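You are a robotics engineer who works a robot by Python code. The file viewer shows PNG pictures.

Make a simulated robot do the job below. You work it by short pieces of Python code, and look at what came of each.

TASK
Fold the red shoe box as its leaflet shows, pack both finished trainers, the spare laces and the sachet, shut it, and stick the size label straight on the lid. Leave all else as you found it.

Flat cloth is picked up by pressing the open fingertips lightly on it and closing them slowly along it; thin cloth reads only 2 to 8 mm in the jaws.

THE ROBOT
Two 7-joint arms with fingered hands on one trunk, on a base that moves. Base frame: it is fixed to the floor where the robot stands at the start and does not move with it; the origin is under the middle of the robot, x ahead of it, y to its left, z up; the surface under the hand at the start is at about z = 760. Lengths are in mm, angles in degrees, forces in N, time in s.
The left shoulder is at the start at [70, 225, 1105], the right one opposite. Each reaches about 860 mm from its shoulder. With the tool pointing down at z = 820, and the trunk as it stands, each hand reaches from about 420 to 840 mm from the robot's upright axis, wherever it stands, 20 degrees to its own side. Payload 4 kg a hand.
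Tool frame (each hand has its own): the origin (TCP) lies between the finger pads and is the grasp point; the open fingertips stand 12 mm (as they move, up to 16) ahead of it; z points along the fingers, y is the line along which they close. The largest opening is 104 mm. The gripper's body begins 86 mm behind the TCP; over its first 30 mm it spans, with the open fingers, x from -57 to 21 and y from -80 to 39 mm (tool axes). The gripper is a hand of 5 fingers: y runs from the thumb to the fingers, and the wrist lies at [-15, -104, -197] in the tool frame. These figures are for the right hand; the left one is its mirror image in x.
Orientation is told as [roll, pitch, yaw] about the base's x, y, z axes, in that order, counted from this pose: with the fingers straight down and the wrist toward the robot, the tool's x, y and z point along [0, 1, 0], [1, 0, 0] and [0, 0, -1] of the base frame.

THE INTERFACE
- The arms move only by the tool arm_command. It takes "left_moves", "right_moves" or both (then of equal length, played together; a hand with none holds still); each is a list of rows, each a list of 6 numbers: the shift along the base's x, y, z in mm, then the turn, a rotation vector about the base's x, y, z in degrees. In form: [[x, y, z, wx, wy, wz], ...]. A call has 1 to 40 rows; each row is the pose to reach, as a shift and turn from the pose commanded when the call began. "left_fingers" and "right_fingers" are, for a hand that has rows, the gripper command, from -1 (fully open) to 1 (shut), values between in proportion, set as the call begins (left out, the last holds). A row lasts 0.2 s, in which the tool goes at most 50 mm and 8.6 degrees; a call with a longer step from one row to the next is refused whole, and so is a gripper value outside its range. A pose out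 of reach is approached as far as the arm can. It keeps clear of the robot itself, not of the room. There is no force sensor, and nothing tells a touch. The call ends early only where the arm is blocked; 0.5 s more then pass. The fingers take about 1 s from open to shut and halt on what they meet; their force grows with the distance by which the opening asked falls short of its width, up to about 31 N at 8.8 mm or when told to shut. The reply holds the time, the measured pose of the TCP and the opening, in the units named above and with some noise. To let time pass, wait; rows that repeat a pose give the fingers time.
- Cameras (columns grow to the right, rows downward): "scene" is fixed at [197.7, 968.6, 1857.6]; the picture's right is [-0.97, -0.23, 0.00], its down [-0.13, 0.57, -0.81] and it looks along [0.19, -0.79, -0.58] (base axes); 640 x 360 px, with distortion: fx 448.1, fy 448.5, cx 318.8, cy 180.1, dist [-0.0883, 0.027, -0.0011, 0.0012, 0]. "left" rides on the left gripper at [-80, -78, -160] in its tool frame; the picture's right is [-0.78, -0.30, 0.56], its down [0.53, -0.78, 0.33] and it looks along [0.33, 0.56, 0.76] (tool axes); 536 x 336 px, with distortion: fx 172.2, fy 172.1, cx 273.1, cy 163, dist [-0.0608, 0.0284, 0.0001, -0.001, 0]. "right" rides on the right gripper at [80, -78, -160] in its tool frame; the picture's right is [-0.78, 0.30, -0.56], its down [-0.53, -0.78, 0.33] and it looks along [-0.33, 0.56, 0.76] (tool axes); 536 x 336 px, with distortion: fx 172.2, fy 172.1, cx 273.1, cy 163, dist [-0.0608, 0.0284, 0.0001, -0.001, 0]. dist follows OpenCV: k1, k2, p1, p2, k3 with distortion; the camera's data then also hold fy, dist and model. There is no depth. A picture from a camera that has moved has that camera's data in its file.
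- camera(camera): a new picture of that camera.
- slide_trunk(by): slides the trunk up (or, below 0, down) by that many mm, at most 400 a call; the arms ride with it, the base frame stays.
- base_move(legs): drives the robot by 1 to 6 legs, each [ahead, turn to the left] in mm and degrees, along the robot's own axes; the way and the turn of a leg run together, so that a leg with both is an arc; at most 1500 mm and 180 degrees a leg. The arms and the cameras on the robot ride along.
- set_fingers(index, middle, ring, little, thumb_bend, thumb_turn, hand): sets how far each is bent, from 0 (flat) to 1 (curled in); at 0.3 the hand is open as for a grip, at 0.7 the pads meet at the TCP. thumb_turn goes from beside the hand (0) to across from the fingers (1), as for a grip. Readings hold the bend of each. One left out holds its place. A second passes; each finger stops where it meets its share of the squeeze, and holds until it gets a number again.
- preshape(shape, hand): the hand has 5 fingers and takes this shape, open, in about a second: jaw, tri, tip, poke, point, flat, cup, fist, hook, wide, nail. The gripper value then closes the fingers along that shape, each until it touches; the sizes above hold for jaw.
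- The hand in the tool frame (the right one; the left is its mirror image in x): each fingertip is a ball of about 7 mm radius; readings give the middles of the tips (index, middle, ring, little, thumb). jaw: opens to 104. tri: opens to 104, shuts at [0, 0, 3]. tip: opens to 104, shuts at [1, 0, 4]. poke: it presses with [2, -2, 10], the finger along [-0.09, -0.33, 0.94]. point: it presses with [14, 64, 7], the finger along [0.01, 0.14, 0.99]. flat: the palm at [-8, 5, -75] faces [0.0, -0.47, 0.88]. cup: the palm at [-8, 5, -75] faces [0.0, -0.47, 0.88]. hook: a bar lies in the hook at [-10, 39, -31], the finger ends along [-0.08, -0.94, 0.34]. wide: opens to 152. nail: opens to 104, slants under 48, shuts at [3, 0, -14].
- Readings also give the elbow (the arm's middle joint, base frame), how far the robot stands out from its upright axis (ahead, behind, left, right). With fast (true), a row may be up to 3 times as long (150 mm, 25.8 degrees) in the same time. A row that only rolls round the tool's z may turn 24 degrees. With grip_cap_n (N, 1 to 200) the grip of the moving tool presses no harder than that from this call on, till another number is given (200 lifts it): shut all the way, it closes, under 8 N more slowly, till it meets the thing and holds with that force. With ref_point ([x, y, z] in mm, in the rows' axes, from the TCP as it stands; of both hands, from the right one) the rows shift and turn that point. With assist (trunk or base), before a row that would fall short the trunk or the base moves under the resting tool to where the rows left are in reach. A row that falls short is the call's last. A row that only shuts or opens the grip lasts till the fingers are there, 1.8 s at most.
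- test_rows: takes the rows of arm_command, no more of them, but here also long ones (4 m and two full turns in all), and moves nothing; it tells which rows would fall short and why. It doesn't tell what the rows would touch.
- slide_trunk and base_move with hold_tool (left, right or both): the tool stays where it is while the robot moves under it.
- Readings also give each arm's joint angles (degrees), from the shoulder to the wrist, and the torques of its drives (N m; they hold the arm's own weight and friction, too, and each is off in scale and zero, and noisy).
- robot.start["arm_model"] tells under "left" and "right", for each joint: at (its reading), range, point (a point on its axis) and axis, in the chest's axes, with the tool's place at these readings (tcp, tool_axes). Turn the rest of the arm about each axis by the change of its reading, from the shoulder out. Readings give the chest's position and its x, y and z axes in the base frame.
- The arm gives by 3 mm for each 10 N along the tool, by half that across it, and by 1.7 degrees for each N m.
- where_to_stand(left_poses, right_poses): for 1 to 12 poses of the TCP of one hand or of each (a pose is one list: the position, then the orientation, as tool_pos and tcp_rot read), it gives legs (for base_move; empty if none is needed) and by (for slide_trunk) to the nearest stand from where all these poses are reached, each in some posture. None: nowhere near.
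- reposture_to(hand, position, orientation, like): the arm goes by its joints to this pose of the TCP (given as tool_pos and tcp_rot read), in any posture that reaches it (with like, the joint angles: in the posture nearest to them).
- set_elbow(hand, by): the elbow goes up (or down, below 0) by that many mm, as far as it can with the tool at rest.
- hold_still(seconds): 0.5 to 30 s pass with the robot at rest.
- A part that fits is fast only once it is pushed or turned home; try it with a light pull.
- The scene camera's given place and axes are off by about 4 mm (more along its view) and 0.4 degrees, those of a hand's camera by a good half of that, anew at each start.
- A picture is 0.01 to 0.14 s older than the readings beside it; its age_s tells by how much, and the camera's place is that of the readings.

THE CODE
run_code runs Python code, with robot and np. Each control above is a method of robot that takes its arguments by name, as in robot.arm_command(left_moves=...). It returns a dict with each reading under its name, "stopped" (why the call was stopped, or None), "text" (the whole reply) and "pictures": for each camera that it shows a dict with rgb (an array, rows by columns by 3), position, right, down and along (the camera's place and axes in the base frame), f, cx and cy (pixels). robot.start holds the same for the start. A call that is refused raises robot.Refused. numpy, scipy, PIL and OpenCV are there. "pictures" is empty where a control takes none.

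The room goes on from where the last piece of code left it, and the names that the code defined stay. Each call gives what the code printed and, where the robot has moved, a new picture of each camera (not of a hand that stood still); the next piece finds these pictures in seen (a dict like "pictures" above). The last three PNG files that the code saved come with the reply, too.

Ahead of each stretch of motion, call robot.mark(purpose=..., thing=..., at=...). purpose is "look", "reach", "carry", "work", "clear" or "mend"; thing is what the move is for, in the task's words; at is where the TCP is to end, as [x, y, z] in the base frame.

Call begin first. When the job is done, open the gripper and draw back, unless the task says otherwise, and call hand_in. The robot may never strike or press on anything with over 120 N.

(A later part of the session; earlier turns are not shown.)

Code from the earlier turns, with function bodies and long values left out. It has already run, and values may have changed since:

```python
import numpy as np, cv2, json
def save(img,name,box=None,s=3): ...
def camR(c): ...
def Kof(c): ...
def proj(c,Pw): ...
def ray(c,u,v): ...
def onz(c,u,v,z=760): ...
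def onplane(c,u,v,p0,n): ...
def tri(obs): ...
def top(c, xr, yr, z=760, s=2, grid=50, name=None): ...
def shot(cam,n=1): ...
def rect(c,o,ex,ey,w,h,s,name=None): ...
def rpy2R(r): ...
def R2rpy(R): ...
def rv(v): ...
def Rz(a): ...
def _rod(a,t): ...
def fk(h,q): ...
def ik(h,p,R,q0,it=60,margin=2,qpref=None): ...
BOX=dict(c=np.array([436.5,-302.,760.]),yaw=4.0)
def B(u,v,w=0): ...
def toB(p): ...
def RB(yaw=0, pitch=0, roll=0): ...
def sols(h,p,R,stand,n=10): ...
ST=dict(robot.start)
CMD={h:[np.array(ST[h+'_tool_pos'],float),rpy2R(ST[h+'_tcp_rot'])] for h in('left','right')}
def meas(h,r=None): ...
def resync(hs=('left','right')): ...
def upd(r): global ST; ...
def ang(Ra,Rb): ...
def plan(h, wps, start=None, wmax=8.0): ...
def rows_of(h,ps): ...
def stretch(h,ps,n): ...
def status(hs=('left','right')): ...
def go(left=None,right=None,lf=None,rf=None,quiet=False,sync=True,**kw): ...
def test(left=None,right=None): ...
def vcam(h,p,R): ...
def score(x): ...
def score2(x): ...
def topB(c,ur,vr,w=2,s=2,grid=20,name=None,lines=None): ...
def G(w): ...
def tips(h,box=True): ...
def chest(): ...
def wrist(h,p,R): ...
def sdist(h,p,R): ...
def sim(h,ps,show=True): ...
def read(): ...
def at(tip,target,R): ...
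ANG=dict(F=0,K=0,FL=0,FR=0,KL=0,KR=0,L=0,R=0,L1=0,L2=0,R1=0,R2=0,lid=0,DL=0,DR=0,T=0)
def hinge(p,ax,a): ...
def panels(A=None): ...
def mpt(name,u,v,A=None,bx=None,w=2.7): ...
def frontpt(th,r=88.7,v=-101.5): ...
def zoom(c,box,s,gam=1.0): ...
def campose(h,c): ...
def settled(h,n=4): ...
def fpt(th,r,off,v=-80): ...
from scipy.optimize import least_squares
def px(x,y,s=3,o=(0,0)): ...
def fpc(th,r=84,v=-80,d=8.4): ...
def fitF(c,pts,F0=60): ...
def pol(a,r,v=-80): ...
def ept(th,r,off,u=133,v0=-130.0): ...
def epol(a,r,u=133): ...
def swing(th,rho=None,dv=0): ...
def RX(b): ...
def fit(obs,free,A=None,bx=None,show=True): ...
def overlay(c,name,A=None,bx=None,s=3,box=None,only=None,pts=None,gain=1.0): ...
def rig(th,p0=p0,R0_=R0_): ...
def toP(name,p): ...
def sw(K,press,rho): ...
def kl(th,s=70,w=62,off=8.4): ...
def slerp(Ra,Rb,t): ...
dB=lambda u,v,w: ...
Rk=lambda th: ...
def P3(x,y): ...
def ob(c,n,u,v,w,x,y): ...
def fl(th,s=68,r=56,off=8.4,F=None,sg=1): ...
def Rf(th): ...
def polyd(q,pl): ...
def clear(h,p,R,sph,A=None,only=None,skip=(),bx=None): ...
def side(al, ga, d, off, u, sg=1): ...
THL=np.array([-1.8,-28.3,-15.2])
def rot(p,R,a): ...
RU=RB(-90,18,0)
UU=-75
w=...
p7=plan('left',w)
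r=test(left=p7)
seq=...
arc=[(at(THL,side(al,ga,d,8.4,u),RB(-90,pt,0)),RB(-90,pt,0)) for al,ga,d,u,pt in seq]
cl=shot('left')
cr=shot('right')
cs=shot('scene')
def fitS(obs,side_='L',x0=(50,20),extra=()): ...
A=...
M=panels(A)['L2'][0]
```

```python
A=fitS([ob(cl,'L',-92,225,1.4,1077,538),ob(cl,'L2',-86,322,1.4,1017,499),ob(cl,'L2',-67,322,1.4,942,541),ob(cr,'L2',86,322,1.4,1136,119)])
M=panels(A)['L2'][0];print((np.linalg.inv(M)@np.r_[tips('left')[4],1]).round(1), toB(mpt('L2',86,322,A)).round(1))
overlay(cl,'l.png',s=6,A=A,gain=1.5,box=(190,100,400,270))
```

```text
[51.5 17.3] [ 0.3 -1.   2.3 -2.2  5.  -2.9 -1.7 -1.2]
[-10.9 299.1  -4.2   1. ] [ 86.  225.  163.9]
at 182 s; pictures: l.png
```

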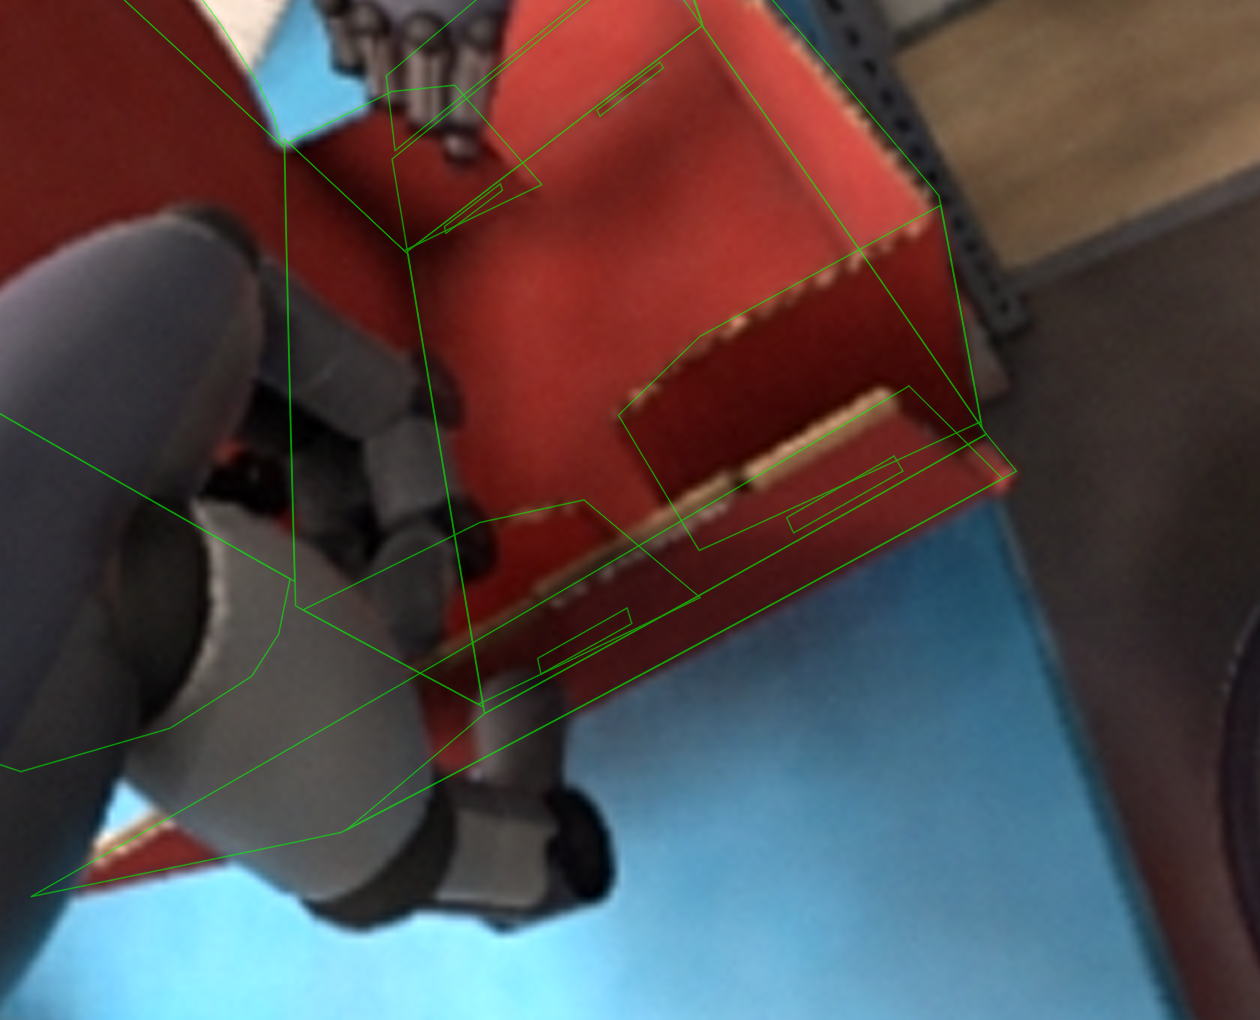

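```python
pr,Rr=CMD['right']
seq=[(52,21.5,69.5,-10,13),(53,22,69.5,-9,13),(58,26,70,-7,12),(65,31,70,-4,11),(72,37,70,-2,9),(79,44,70,0,7),(85,53,70,0,5),(89,64,70,0,3),(90,76,70,0,1),(90,86,70,0,0),(90,92,70,0,0)]
arc=[(at(THL,side(al,ga,d,8.4,u),RB(-90,pt,0)),RB(-90,pt,0)) for al,ga,d,u,pt in seq]
o=sim('left',arc,show=False);print(o[0],o[-1])
robot.mark(purpose='work',thing='red shoe box: left side wall up, inner wall over',at=arc[-1][0].round().tolist())
go(left=arc[:7],right=[(pr+dB(4,0,8.7)*k/2,Rr) for k in (1,2)],sync=False);print(tips('left')[4])
A={'L':85,'L1':26.5,'L2':26.5,'K':88}
cl=shot('left');cr=shot('right');cs=shot('scene');overlay(cl,'l.png',s=3,A=A,gain=1.3);overlay(cr,'r.png',s=3,A=A,gain=1.2);overlay(cs,'s.png',s=6,box=(310,130,460,320),A=A)
```

```text
(271, 0, [41, 46, -65, 137, 56, -54, 2], [151, 297, 1000]) (412, 0, [51, 9, -77, 107, 48, -69, 10], [256, 114, 975])
left box [ -0.8  58.3 140.7] pos [ 305.3 -263.1  900.7] rpy [0.1, -4.3, -74.6] err [-2.6 -4.6  1.7] 0.7 w 15.7 q [52, 15, -72, 118, 51, -71, 12] elb [256, 146, 985]
right box [  21.  -106.7   55.3] pos [ 369.5 -416.6  815.3] rpy [-39.8, 0.9, 87.8] err [ 0.7 -0.3  1.4] 0.2 w 1.6 q [-6, 84, -35, 127, 41, -11, -37] elb [67, -713, 1130]
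[ -3.2  87.6 153.1]
at 184 s; pictures: scene, right, left, l.png, r.png, s.png
```

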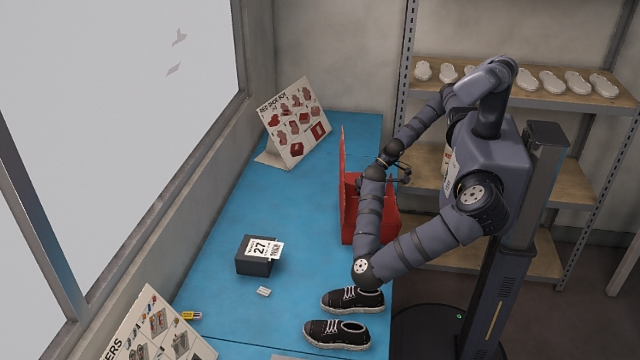

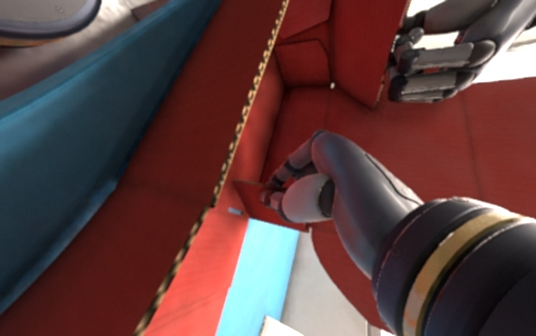

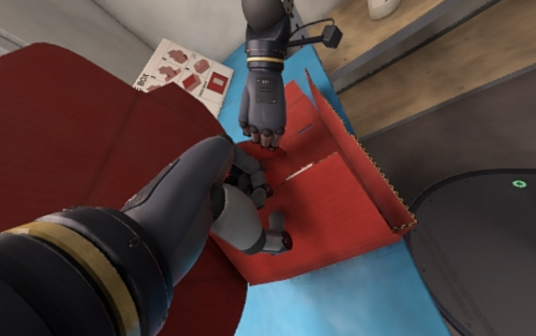

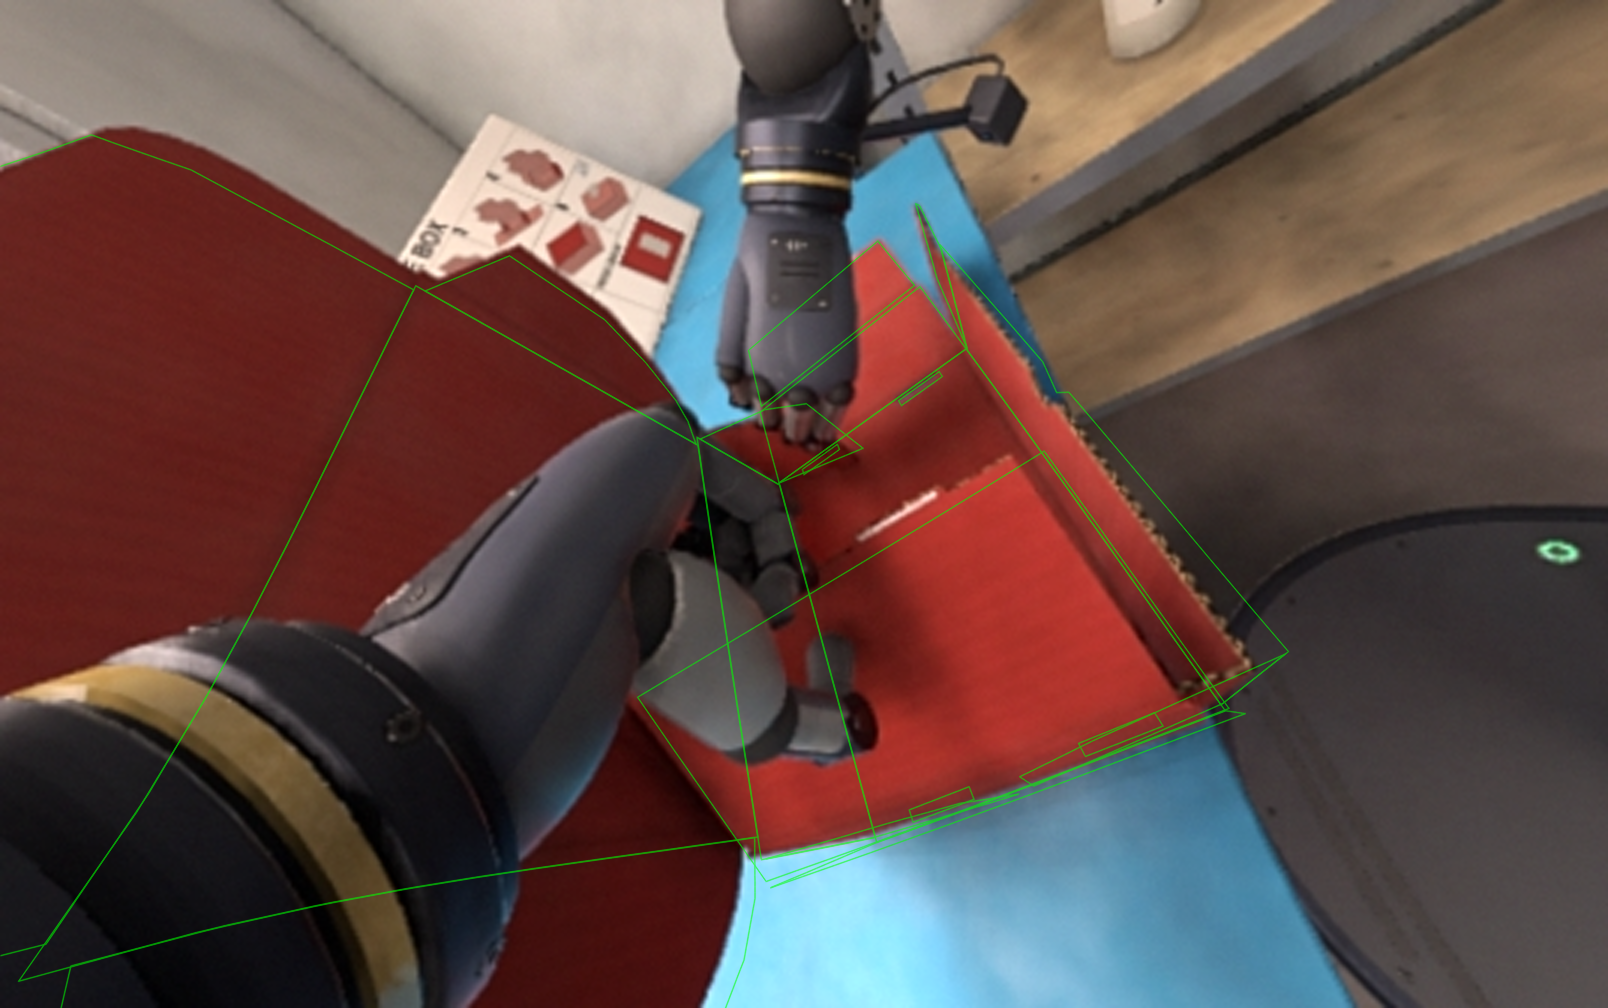

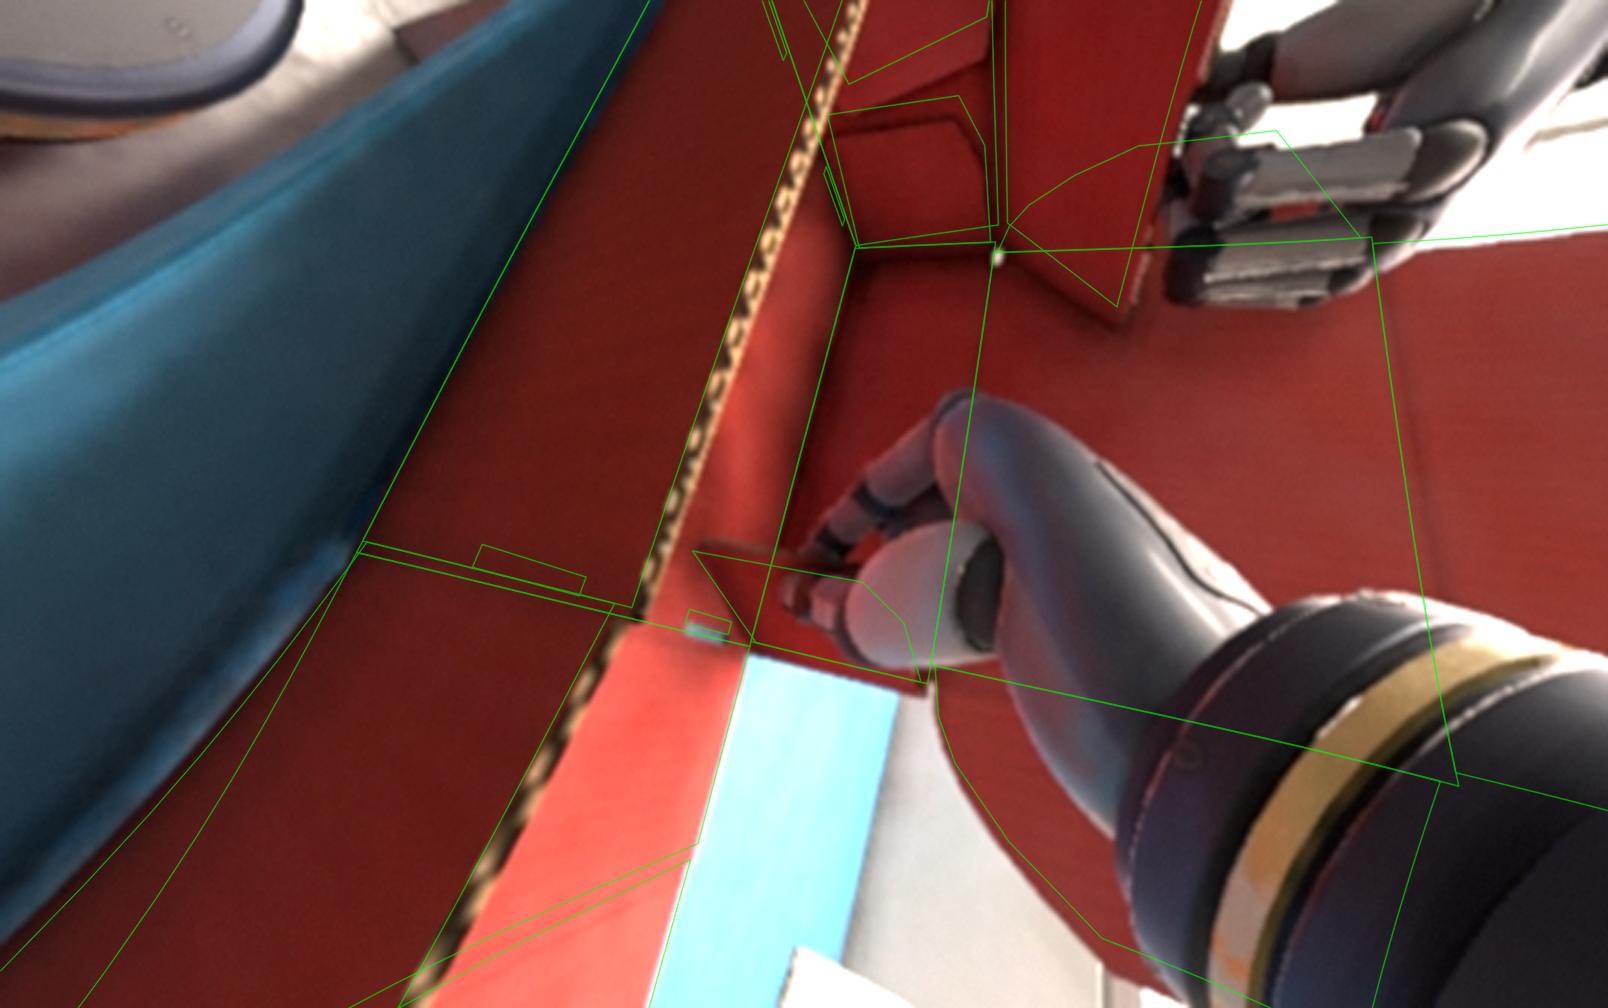

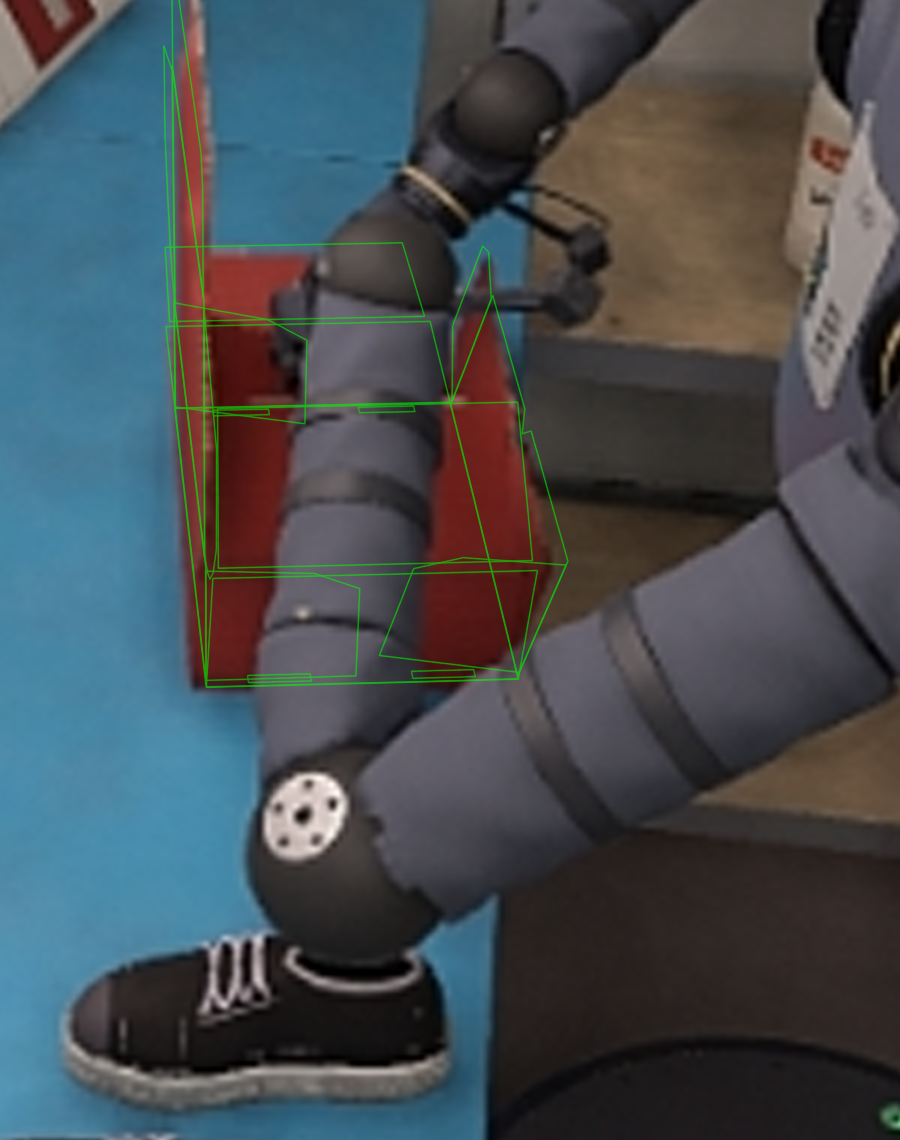

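```python
def fitS2(obs,free,A=None,s='L'):
    A0={**ANG,**(A or {})}
    def un(x):
        A1=dict(A0);b=dict(BOX);b['c']=BOX['c'].copy()
        for k,val in zip(free,x):
            if k in('u','v'): b['c']=b['c']+Rz(BOX['yaw'])[:,'uv'.index(k)]*val
            elif k=='yaw': b['yaw']=BOX['yaw']+val
            elif k=='g': A1[s+'1']=A1[s+'2']=val/2
            else: A1[k]=val
        return A1,b
    def f(x):
        A1,b=un(x);o=[]
        for c,n,u,v,w,a,bb in obs: o+=list(np.nan_to_num(proj(c,mpt(n,u,v,A1,b,w=w))-[a,bb],nan=300))
        return np.array(o)
    r=least_squares(f,[0 if k in('u','v','yaw') else (2*A0[s+'1'] if k=='g' else A0[k]) for k in free])
    A1,b=un(r.x);print(dict(zip(free,r.x.round(1).tolist())),b['c'].round(1),round(b['yaw'],1),r.fun.round(1));return A1,b
o=[ob(cl,'L',92,225,0,747,855),ob(cl,'L',-92,225,0,1208,713),ob(cl,'L2',-86,322,0,1011,459),ob(cl,'L2',-67,322,0,942,493),ob(cl,'F',-183,130.5,1.4,1248,664),ob(cl,'F',-172,0,1.4,1051,403),ob(cl,'base',92,-130.5,2,777,480),ob(cl,'R2',-86,-322,1.4,878,238),
ob(cr,'base',92,-133,1.4,750,654),ob(cr,'K',183,130.5,1.4,997,258),ob(cr,'L2',86,322,1.4,1123,322),ob(cr,'K',183,-130.5,1.4,926,696)]
A,bx=fitS2(o,['u','v','yaw','L','g','F','K'],A)
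BOX.update(c=bx['c'].copy(),yaw=bx['yaw'])
M=panels(A)['L2'][0];print((np.linalg.inv(M)@np.r_[tips('left')[4],1]).round(1),(np.linalg.inv(M)@np.r_[tips('left')[0],1]).round(1),toB(CMD['left'][0]+CMD['left'][1]@THL))
overlay(cl,'l.png',s=3,A=A,gain=1.3)
```

```text
{'u': 5.7, 'v': -3.0, 'yaw': -1.8, 'L': 88.6, 'g': 44.3, 'F': 77.8, 'K': 89.3} [ 327.6 -320.6  760. ] 13.4 [ 0.3  3.2 -3.1 -0.7  0.2 -0.7  2.9 -0.1  1.3  1.1 -2.2 -0.8 -0.3  0.1
  1.  -0.1 -0.8  1.2 -0.8  0.1  1.1  1.1 -0.4  0.2]
[-11.7 299.8  -4.1   1. ] [-12.5 328.5 -15.5   1. ] [ -8.66283149  95.18260983 151.71397661]
at 184 s; pictures: l.png
```

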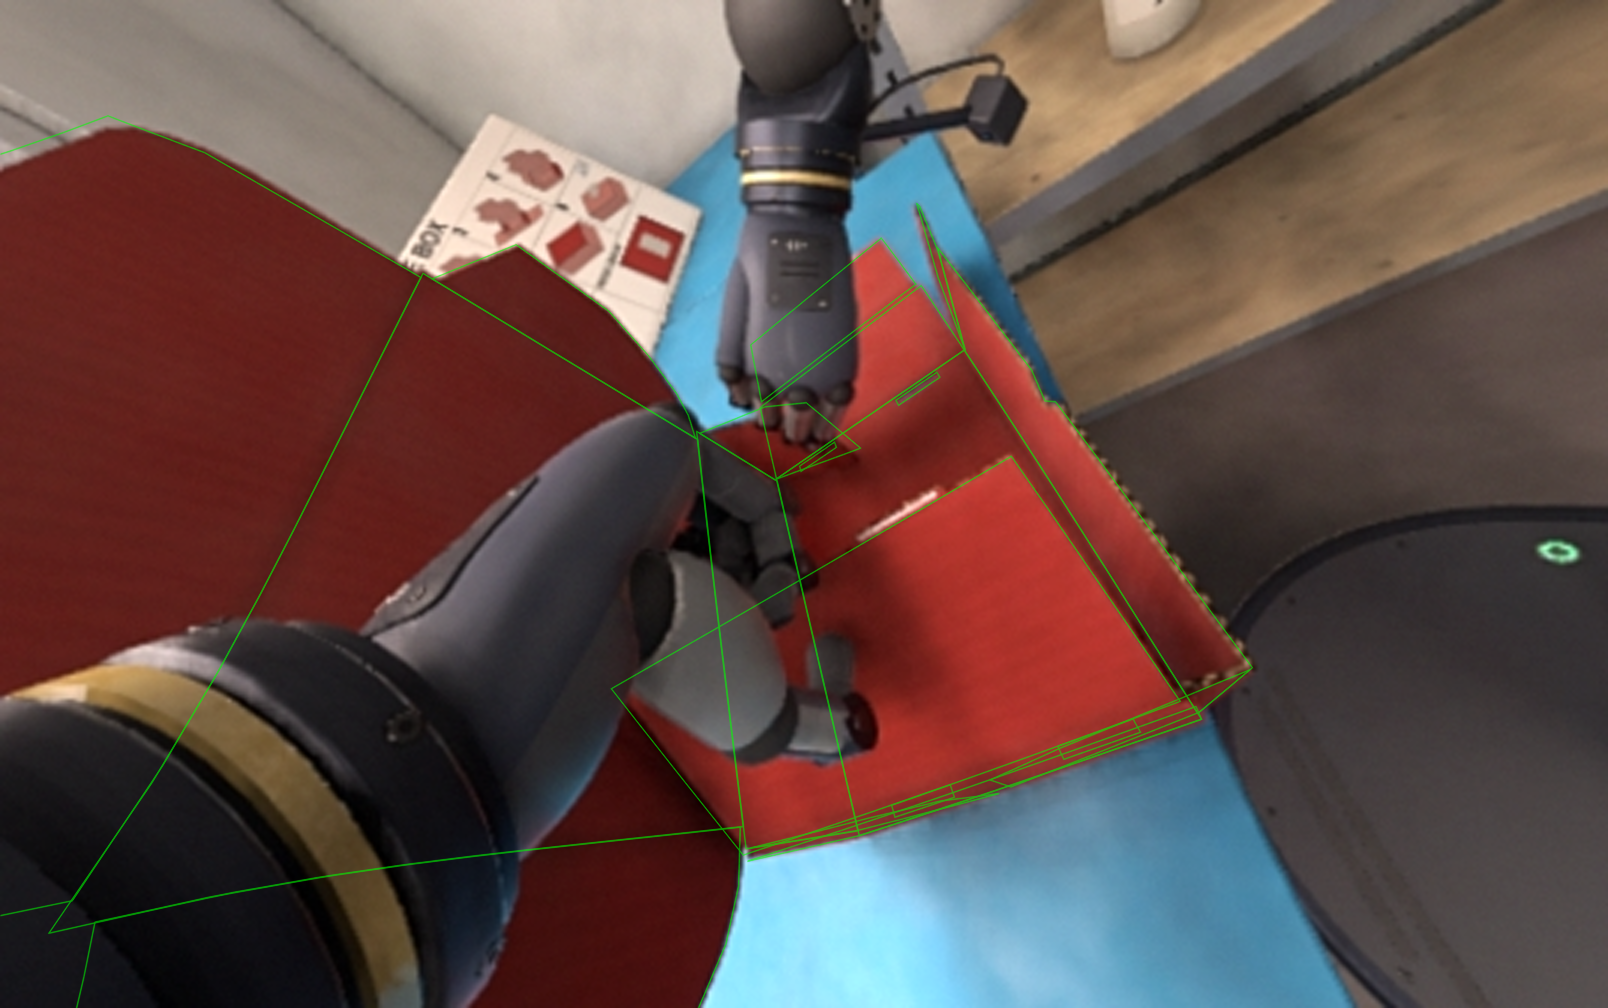

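```python
seq=[(90,53,70,-8,3),(90,64,70,-8,2),(90,76,70,-8,1),(90,87,70,-8,0),(90,95,70,-8,0)]
arc=[(at(THL,side(al,ga,d,8.4,u),RB(-89,pt,0)),RB(-89,pt,0)) for al,ga,d,u,pt in seq]
go(left=arc);print(tips('left')[4]);status(('right',))
A={'L':90,'L1':47.5,'L2':47.5,'K':89,'F':86}
cl=shot('left');cr=shot('right');cs=shot('scene');overlay(cl,'l.png',s=3,A=A,gain=1.3);overlay(cr,'r.png',s=3,A=A,gain=1.5);overlay(cs,'s.png',s=6,box=(310,130,460,320),A=A)
```

```text
left box [-5.4 29.1 87.1] pos [ 315.6 -293.5  847.1] rpy [0.2, 0.3, -75.5] err [ 0.3 -0.7  2.6] 0.4 w 16.4 q [51, 8, -77, 107, 48, -69, 9] elb [255, 110, 974]
[ -6.7  57.3 102.6]
right box [  18.9 -102.8   55.4] pos [ 369.8 -416.2  815.4] rpy [-39.8, 0.9, 87.8] err [1.1 0.  1.5] 0.2 w 1.6 q [-6, 84, -35, 127, 41, -11, -37] elb [65, -712, 1127]
at 185 s; pictures: scene, left, l.png, r.png, s.png
```

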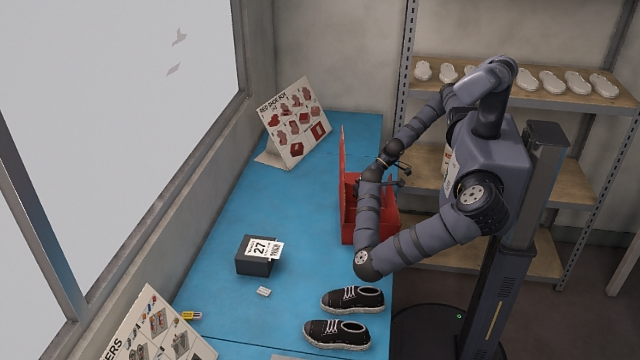

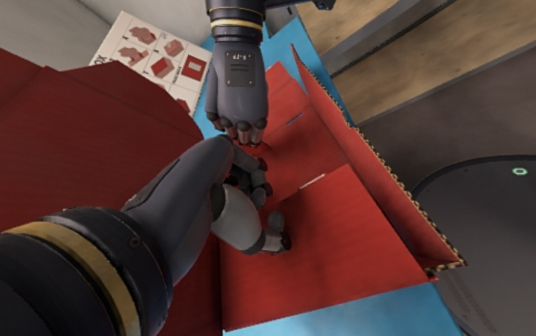

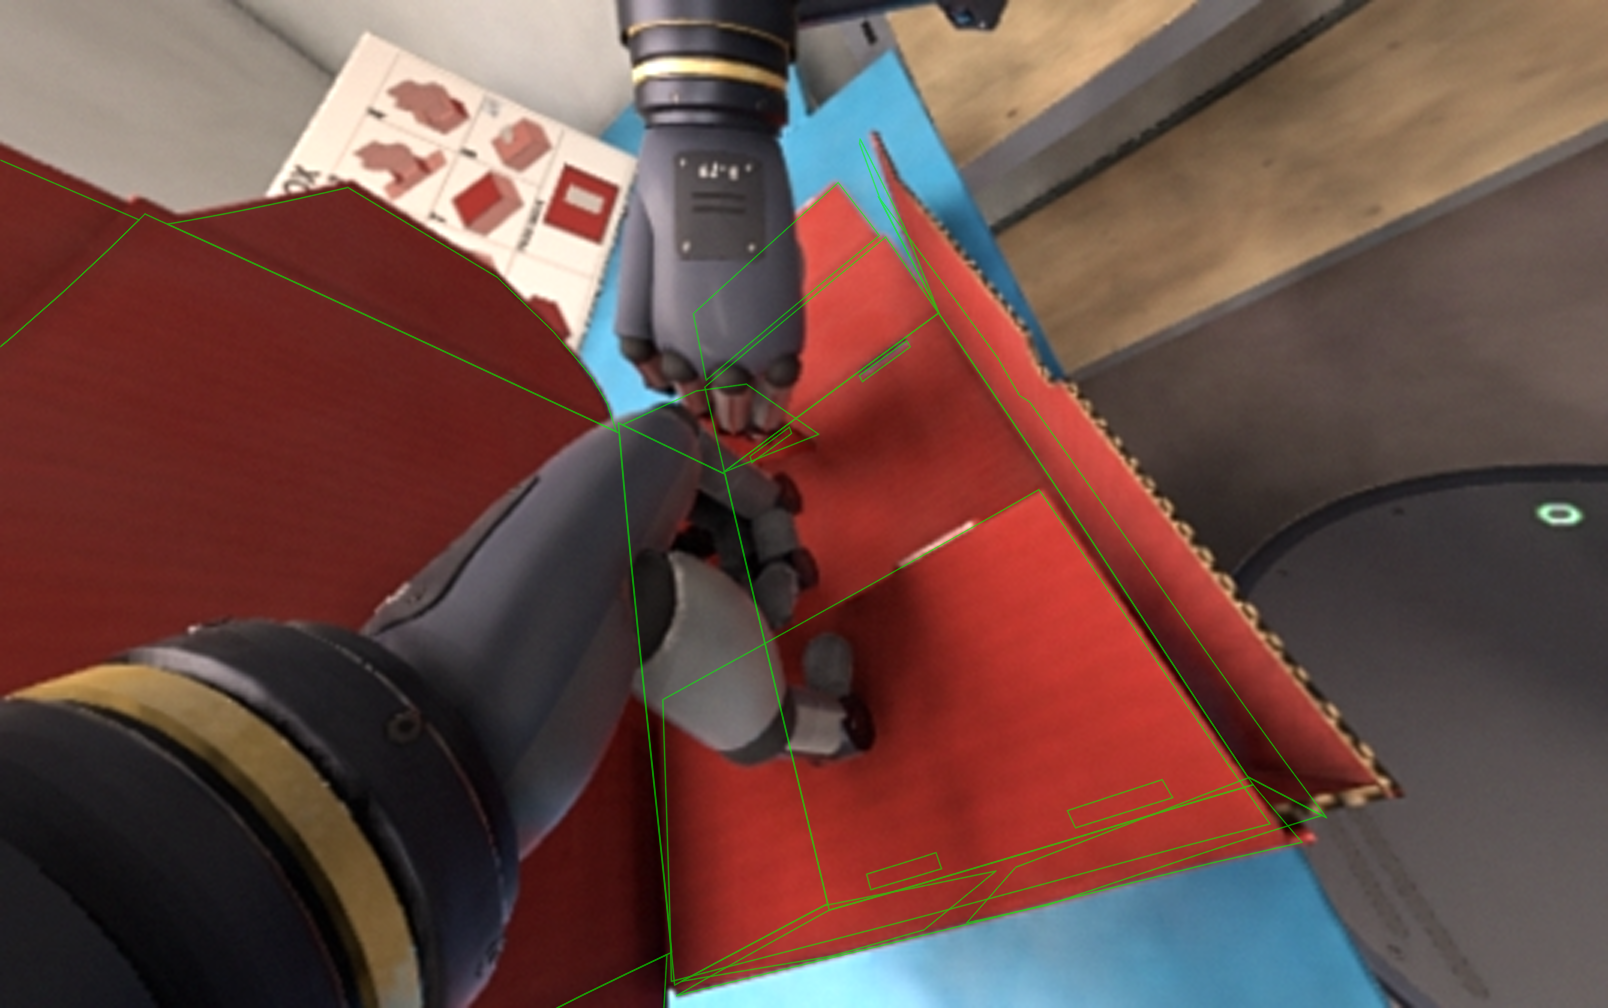

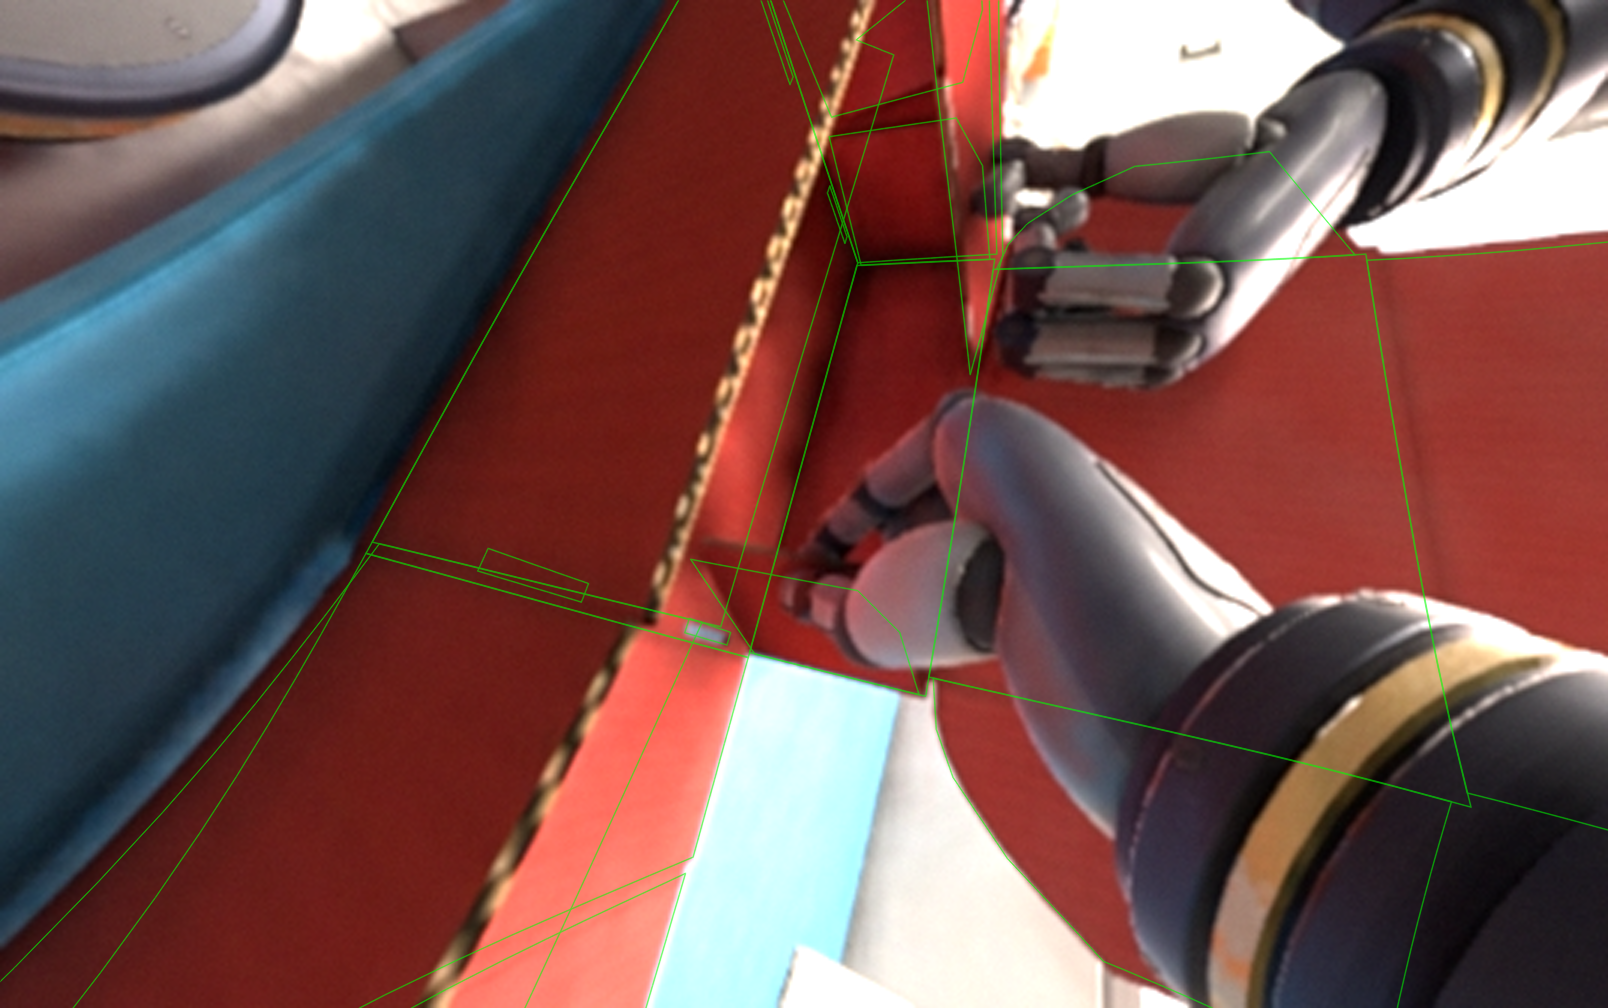

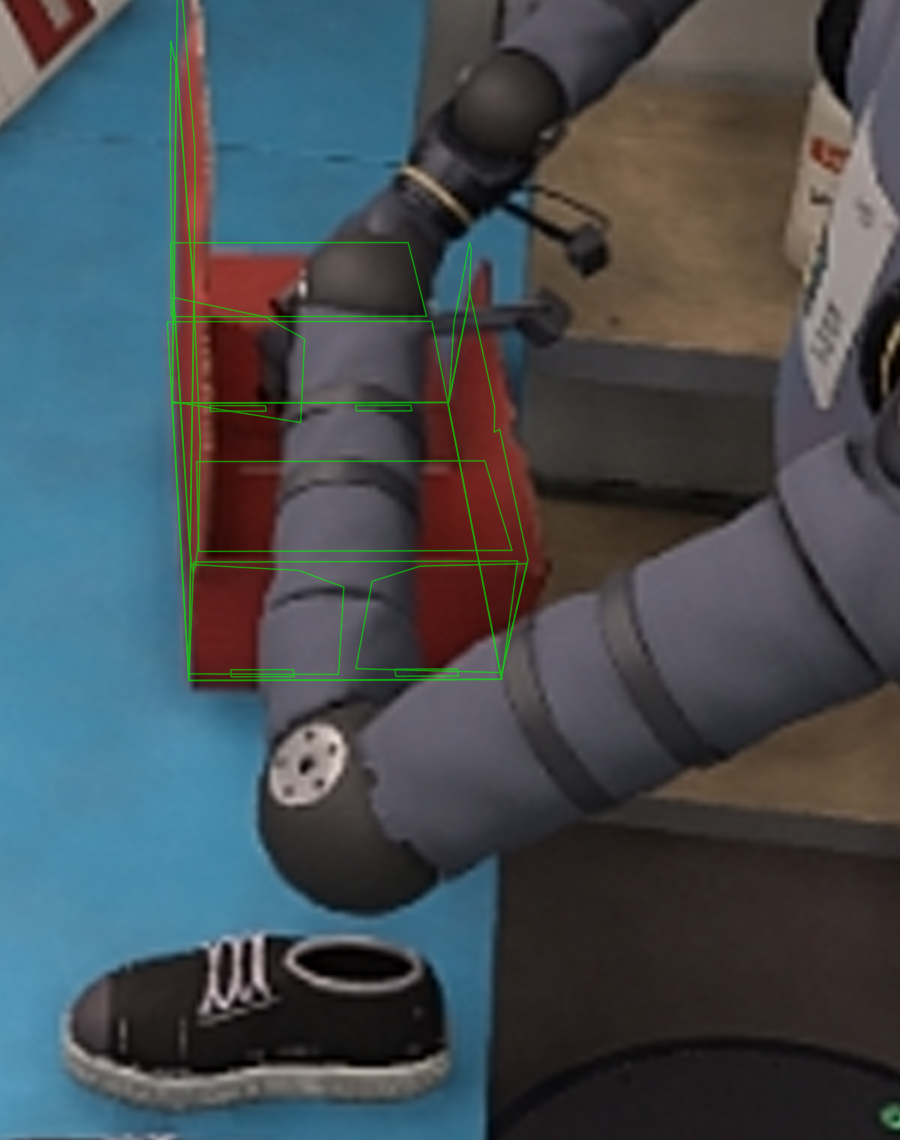

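```python
seq=[(90,80,70,-8,0),(88,64,70,-8,2),(80,54,70,-8,5),(69,48,70,-8,9),(57,44,70,-8,13),(46,40,70,-8,18)]
bk=[(at(THL,side(al,ga,d,8.4,u),RB(-89,pt,0)),RB(-89,pt,0)) for al,ga,d,u,pt in seq]
R35=RB(-90,35,0)
bk+=plan('left',[(at(THL,B(-9,252,128),RB(-90,25,0)),RB(-90,25,0),42),(B(-10,300,96),R35,45)],bk[-1])
o=sim('left',bk,show=False);print(o[-3],o[-1])
robot.mark(purpose='reach',thing='red shoe box: left inner wall',at=bk[-1][0].round().tolist())
go(left=bk)
upd(robot.set_fingers(index=0.3,middle=0.3,ring=0.3,little=0.3,thumb_bend=0.66,thumb_turn=1,hand='left'));print(np.round(ST['left_fingertips'],1),ST['left_bend']);print(tips('left'));status()
A={'L':47,'L1':22,'L2':22,'K':89,'F':78}
cl=shot('left');cr=shot('right');cs=shot('scene');overlay(cl,'l.png',s=3,A=A,gain=1.3);overlay(cr,'r.png',s=3,A=A,gain=1.3);overlay(cs,'s.png',s=6,box=(310,130,460,320),A=A)
```

```text
(288, 0, [34, 58, -65, 134, 74, -31, -23], [96, 342, 1028]) (325, 0, [10, 72, -51, 126, 136, -26, -95], [14, 374, 1067])
left box [ -7.4 297.1  94.4] pos [251.5 -33.3 854.4] rpy [0.2, -35.2, -76.3] err [ 2.6 -2.9 -1.6] 0.5 w 16.4 q [7, 70, -46, 126, 133, -28, -92] elb [10, 368, 1056]
[[ -6.1   8.1 -12.8]
 [  9.8  11.8 -18.6]
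 [ 26.3   6.6 -25.7]
 [ 38.1   2.2 -36.5]
 [ -0.6  -9.6   0.8]] [0.75, 0.75, 0.77, 0.8, 0.46, 1.0]
[[-13.7 297.5 109.6]
 [  2.2 297.8 116.5]
 [ 18.6 306.3 119.4]
 [ 30.4 316.1 125.7]
 [ -8.2 304.2  88.3]]
left box [ -7.6 296.8  94.5] pos [251.4 -33.6 854.5] rpy [0.1, -35.0, -76.4] err [ 2.4 -3.2 -1.5] 0.3 w 7.5 q [7, 70, -46, 126, 133, -28, -92] elb [10, 368, 1056]
right box [  17.7 -103.4   54.3] pos [ 368.8 -417.   814.3] rpy [-39.8, 0.9, 87.8] err [-0.  -0.5  0.4] 0.2 w 1.2 q [-6, 84, -35, 127, 41, -11, -37] elb [70, -714, 1129]
at 189 s; pictures: scene, left, l.png, r.png, s.png
```

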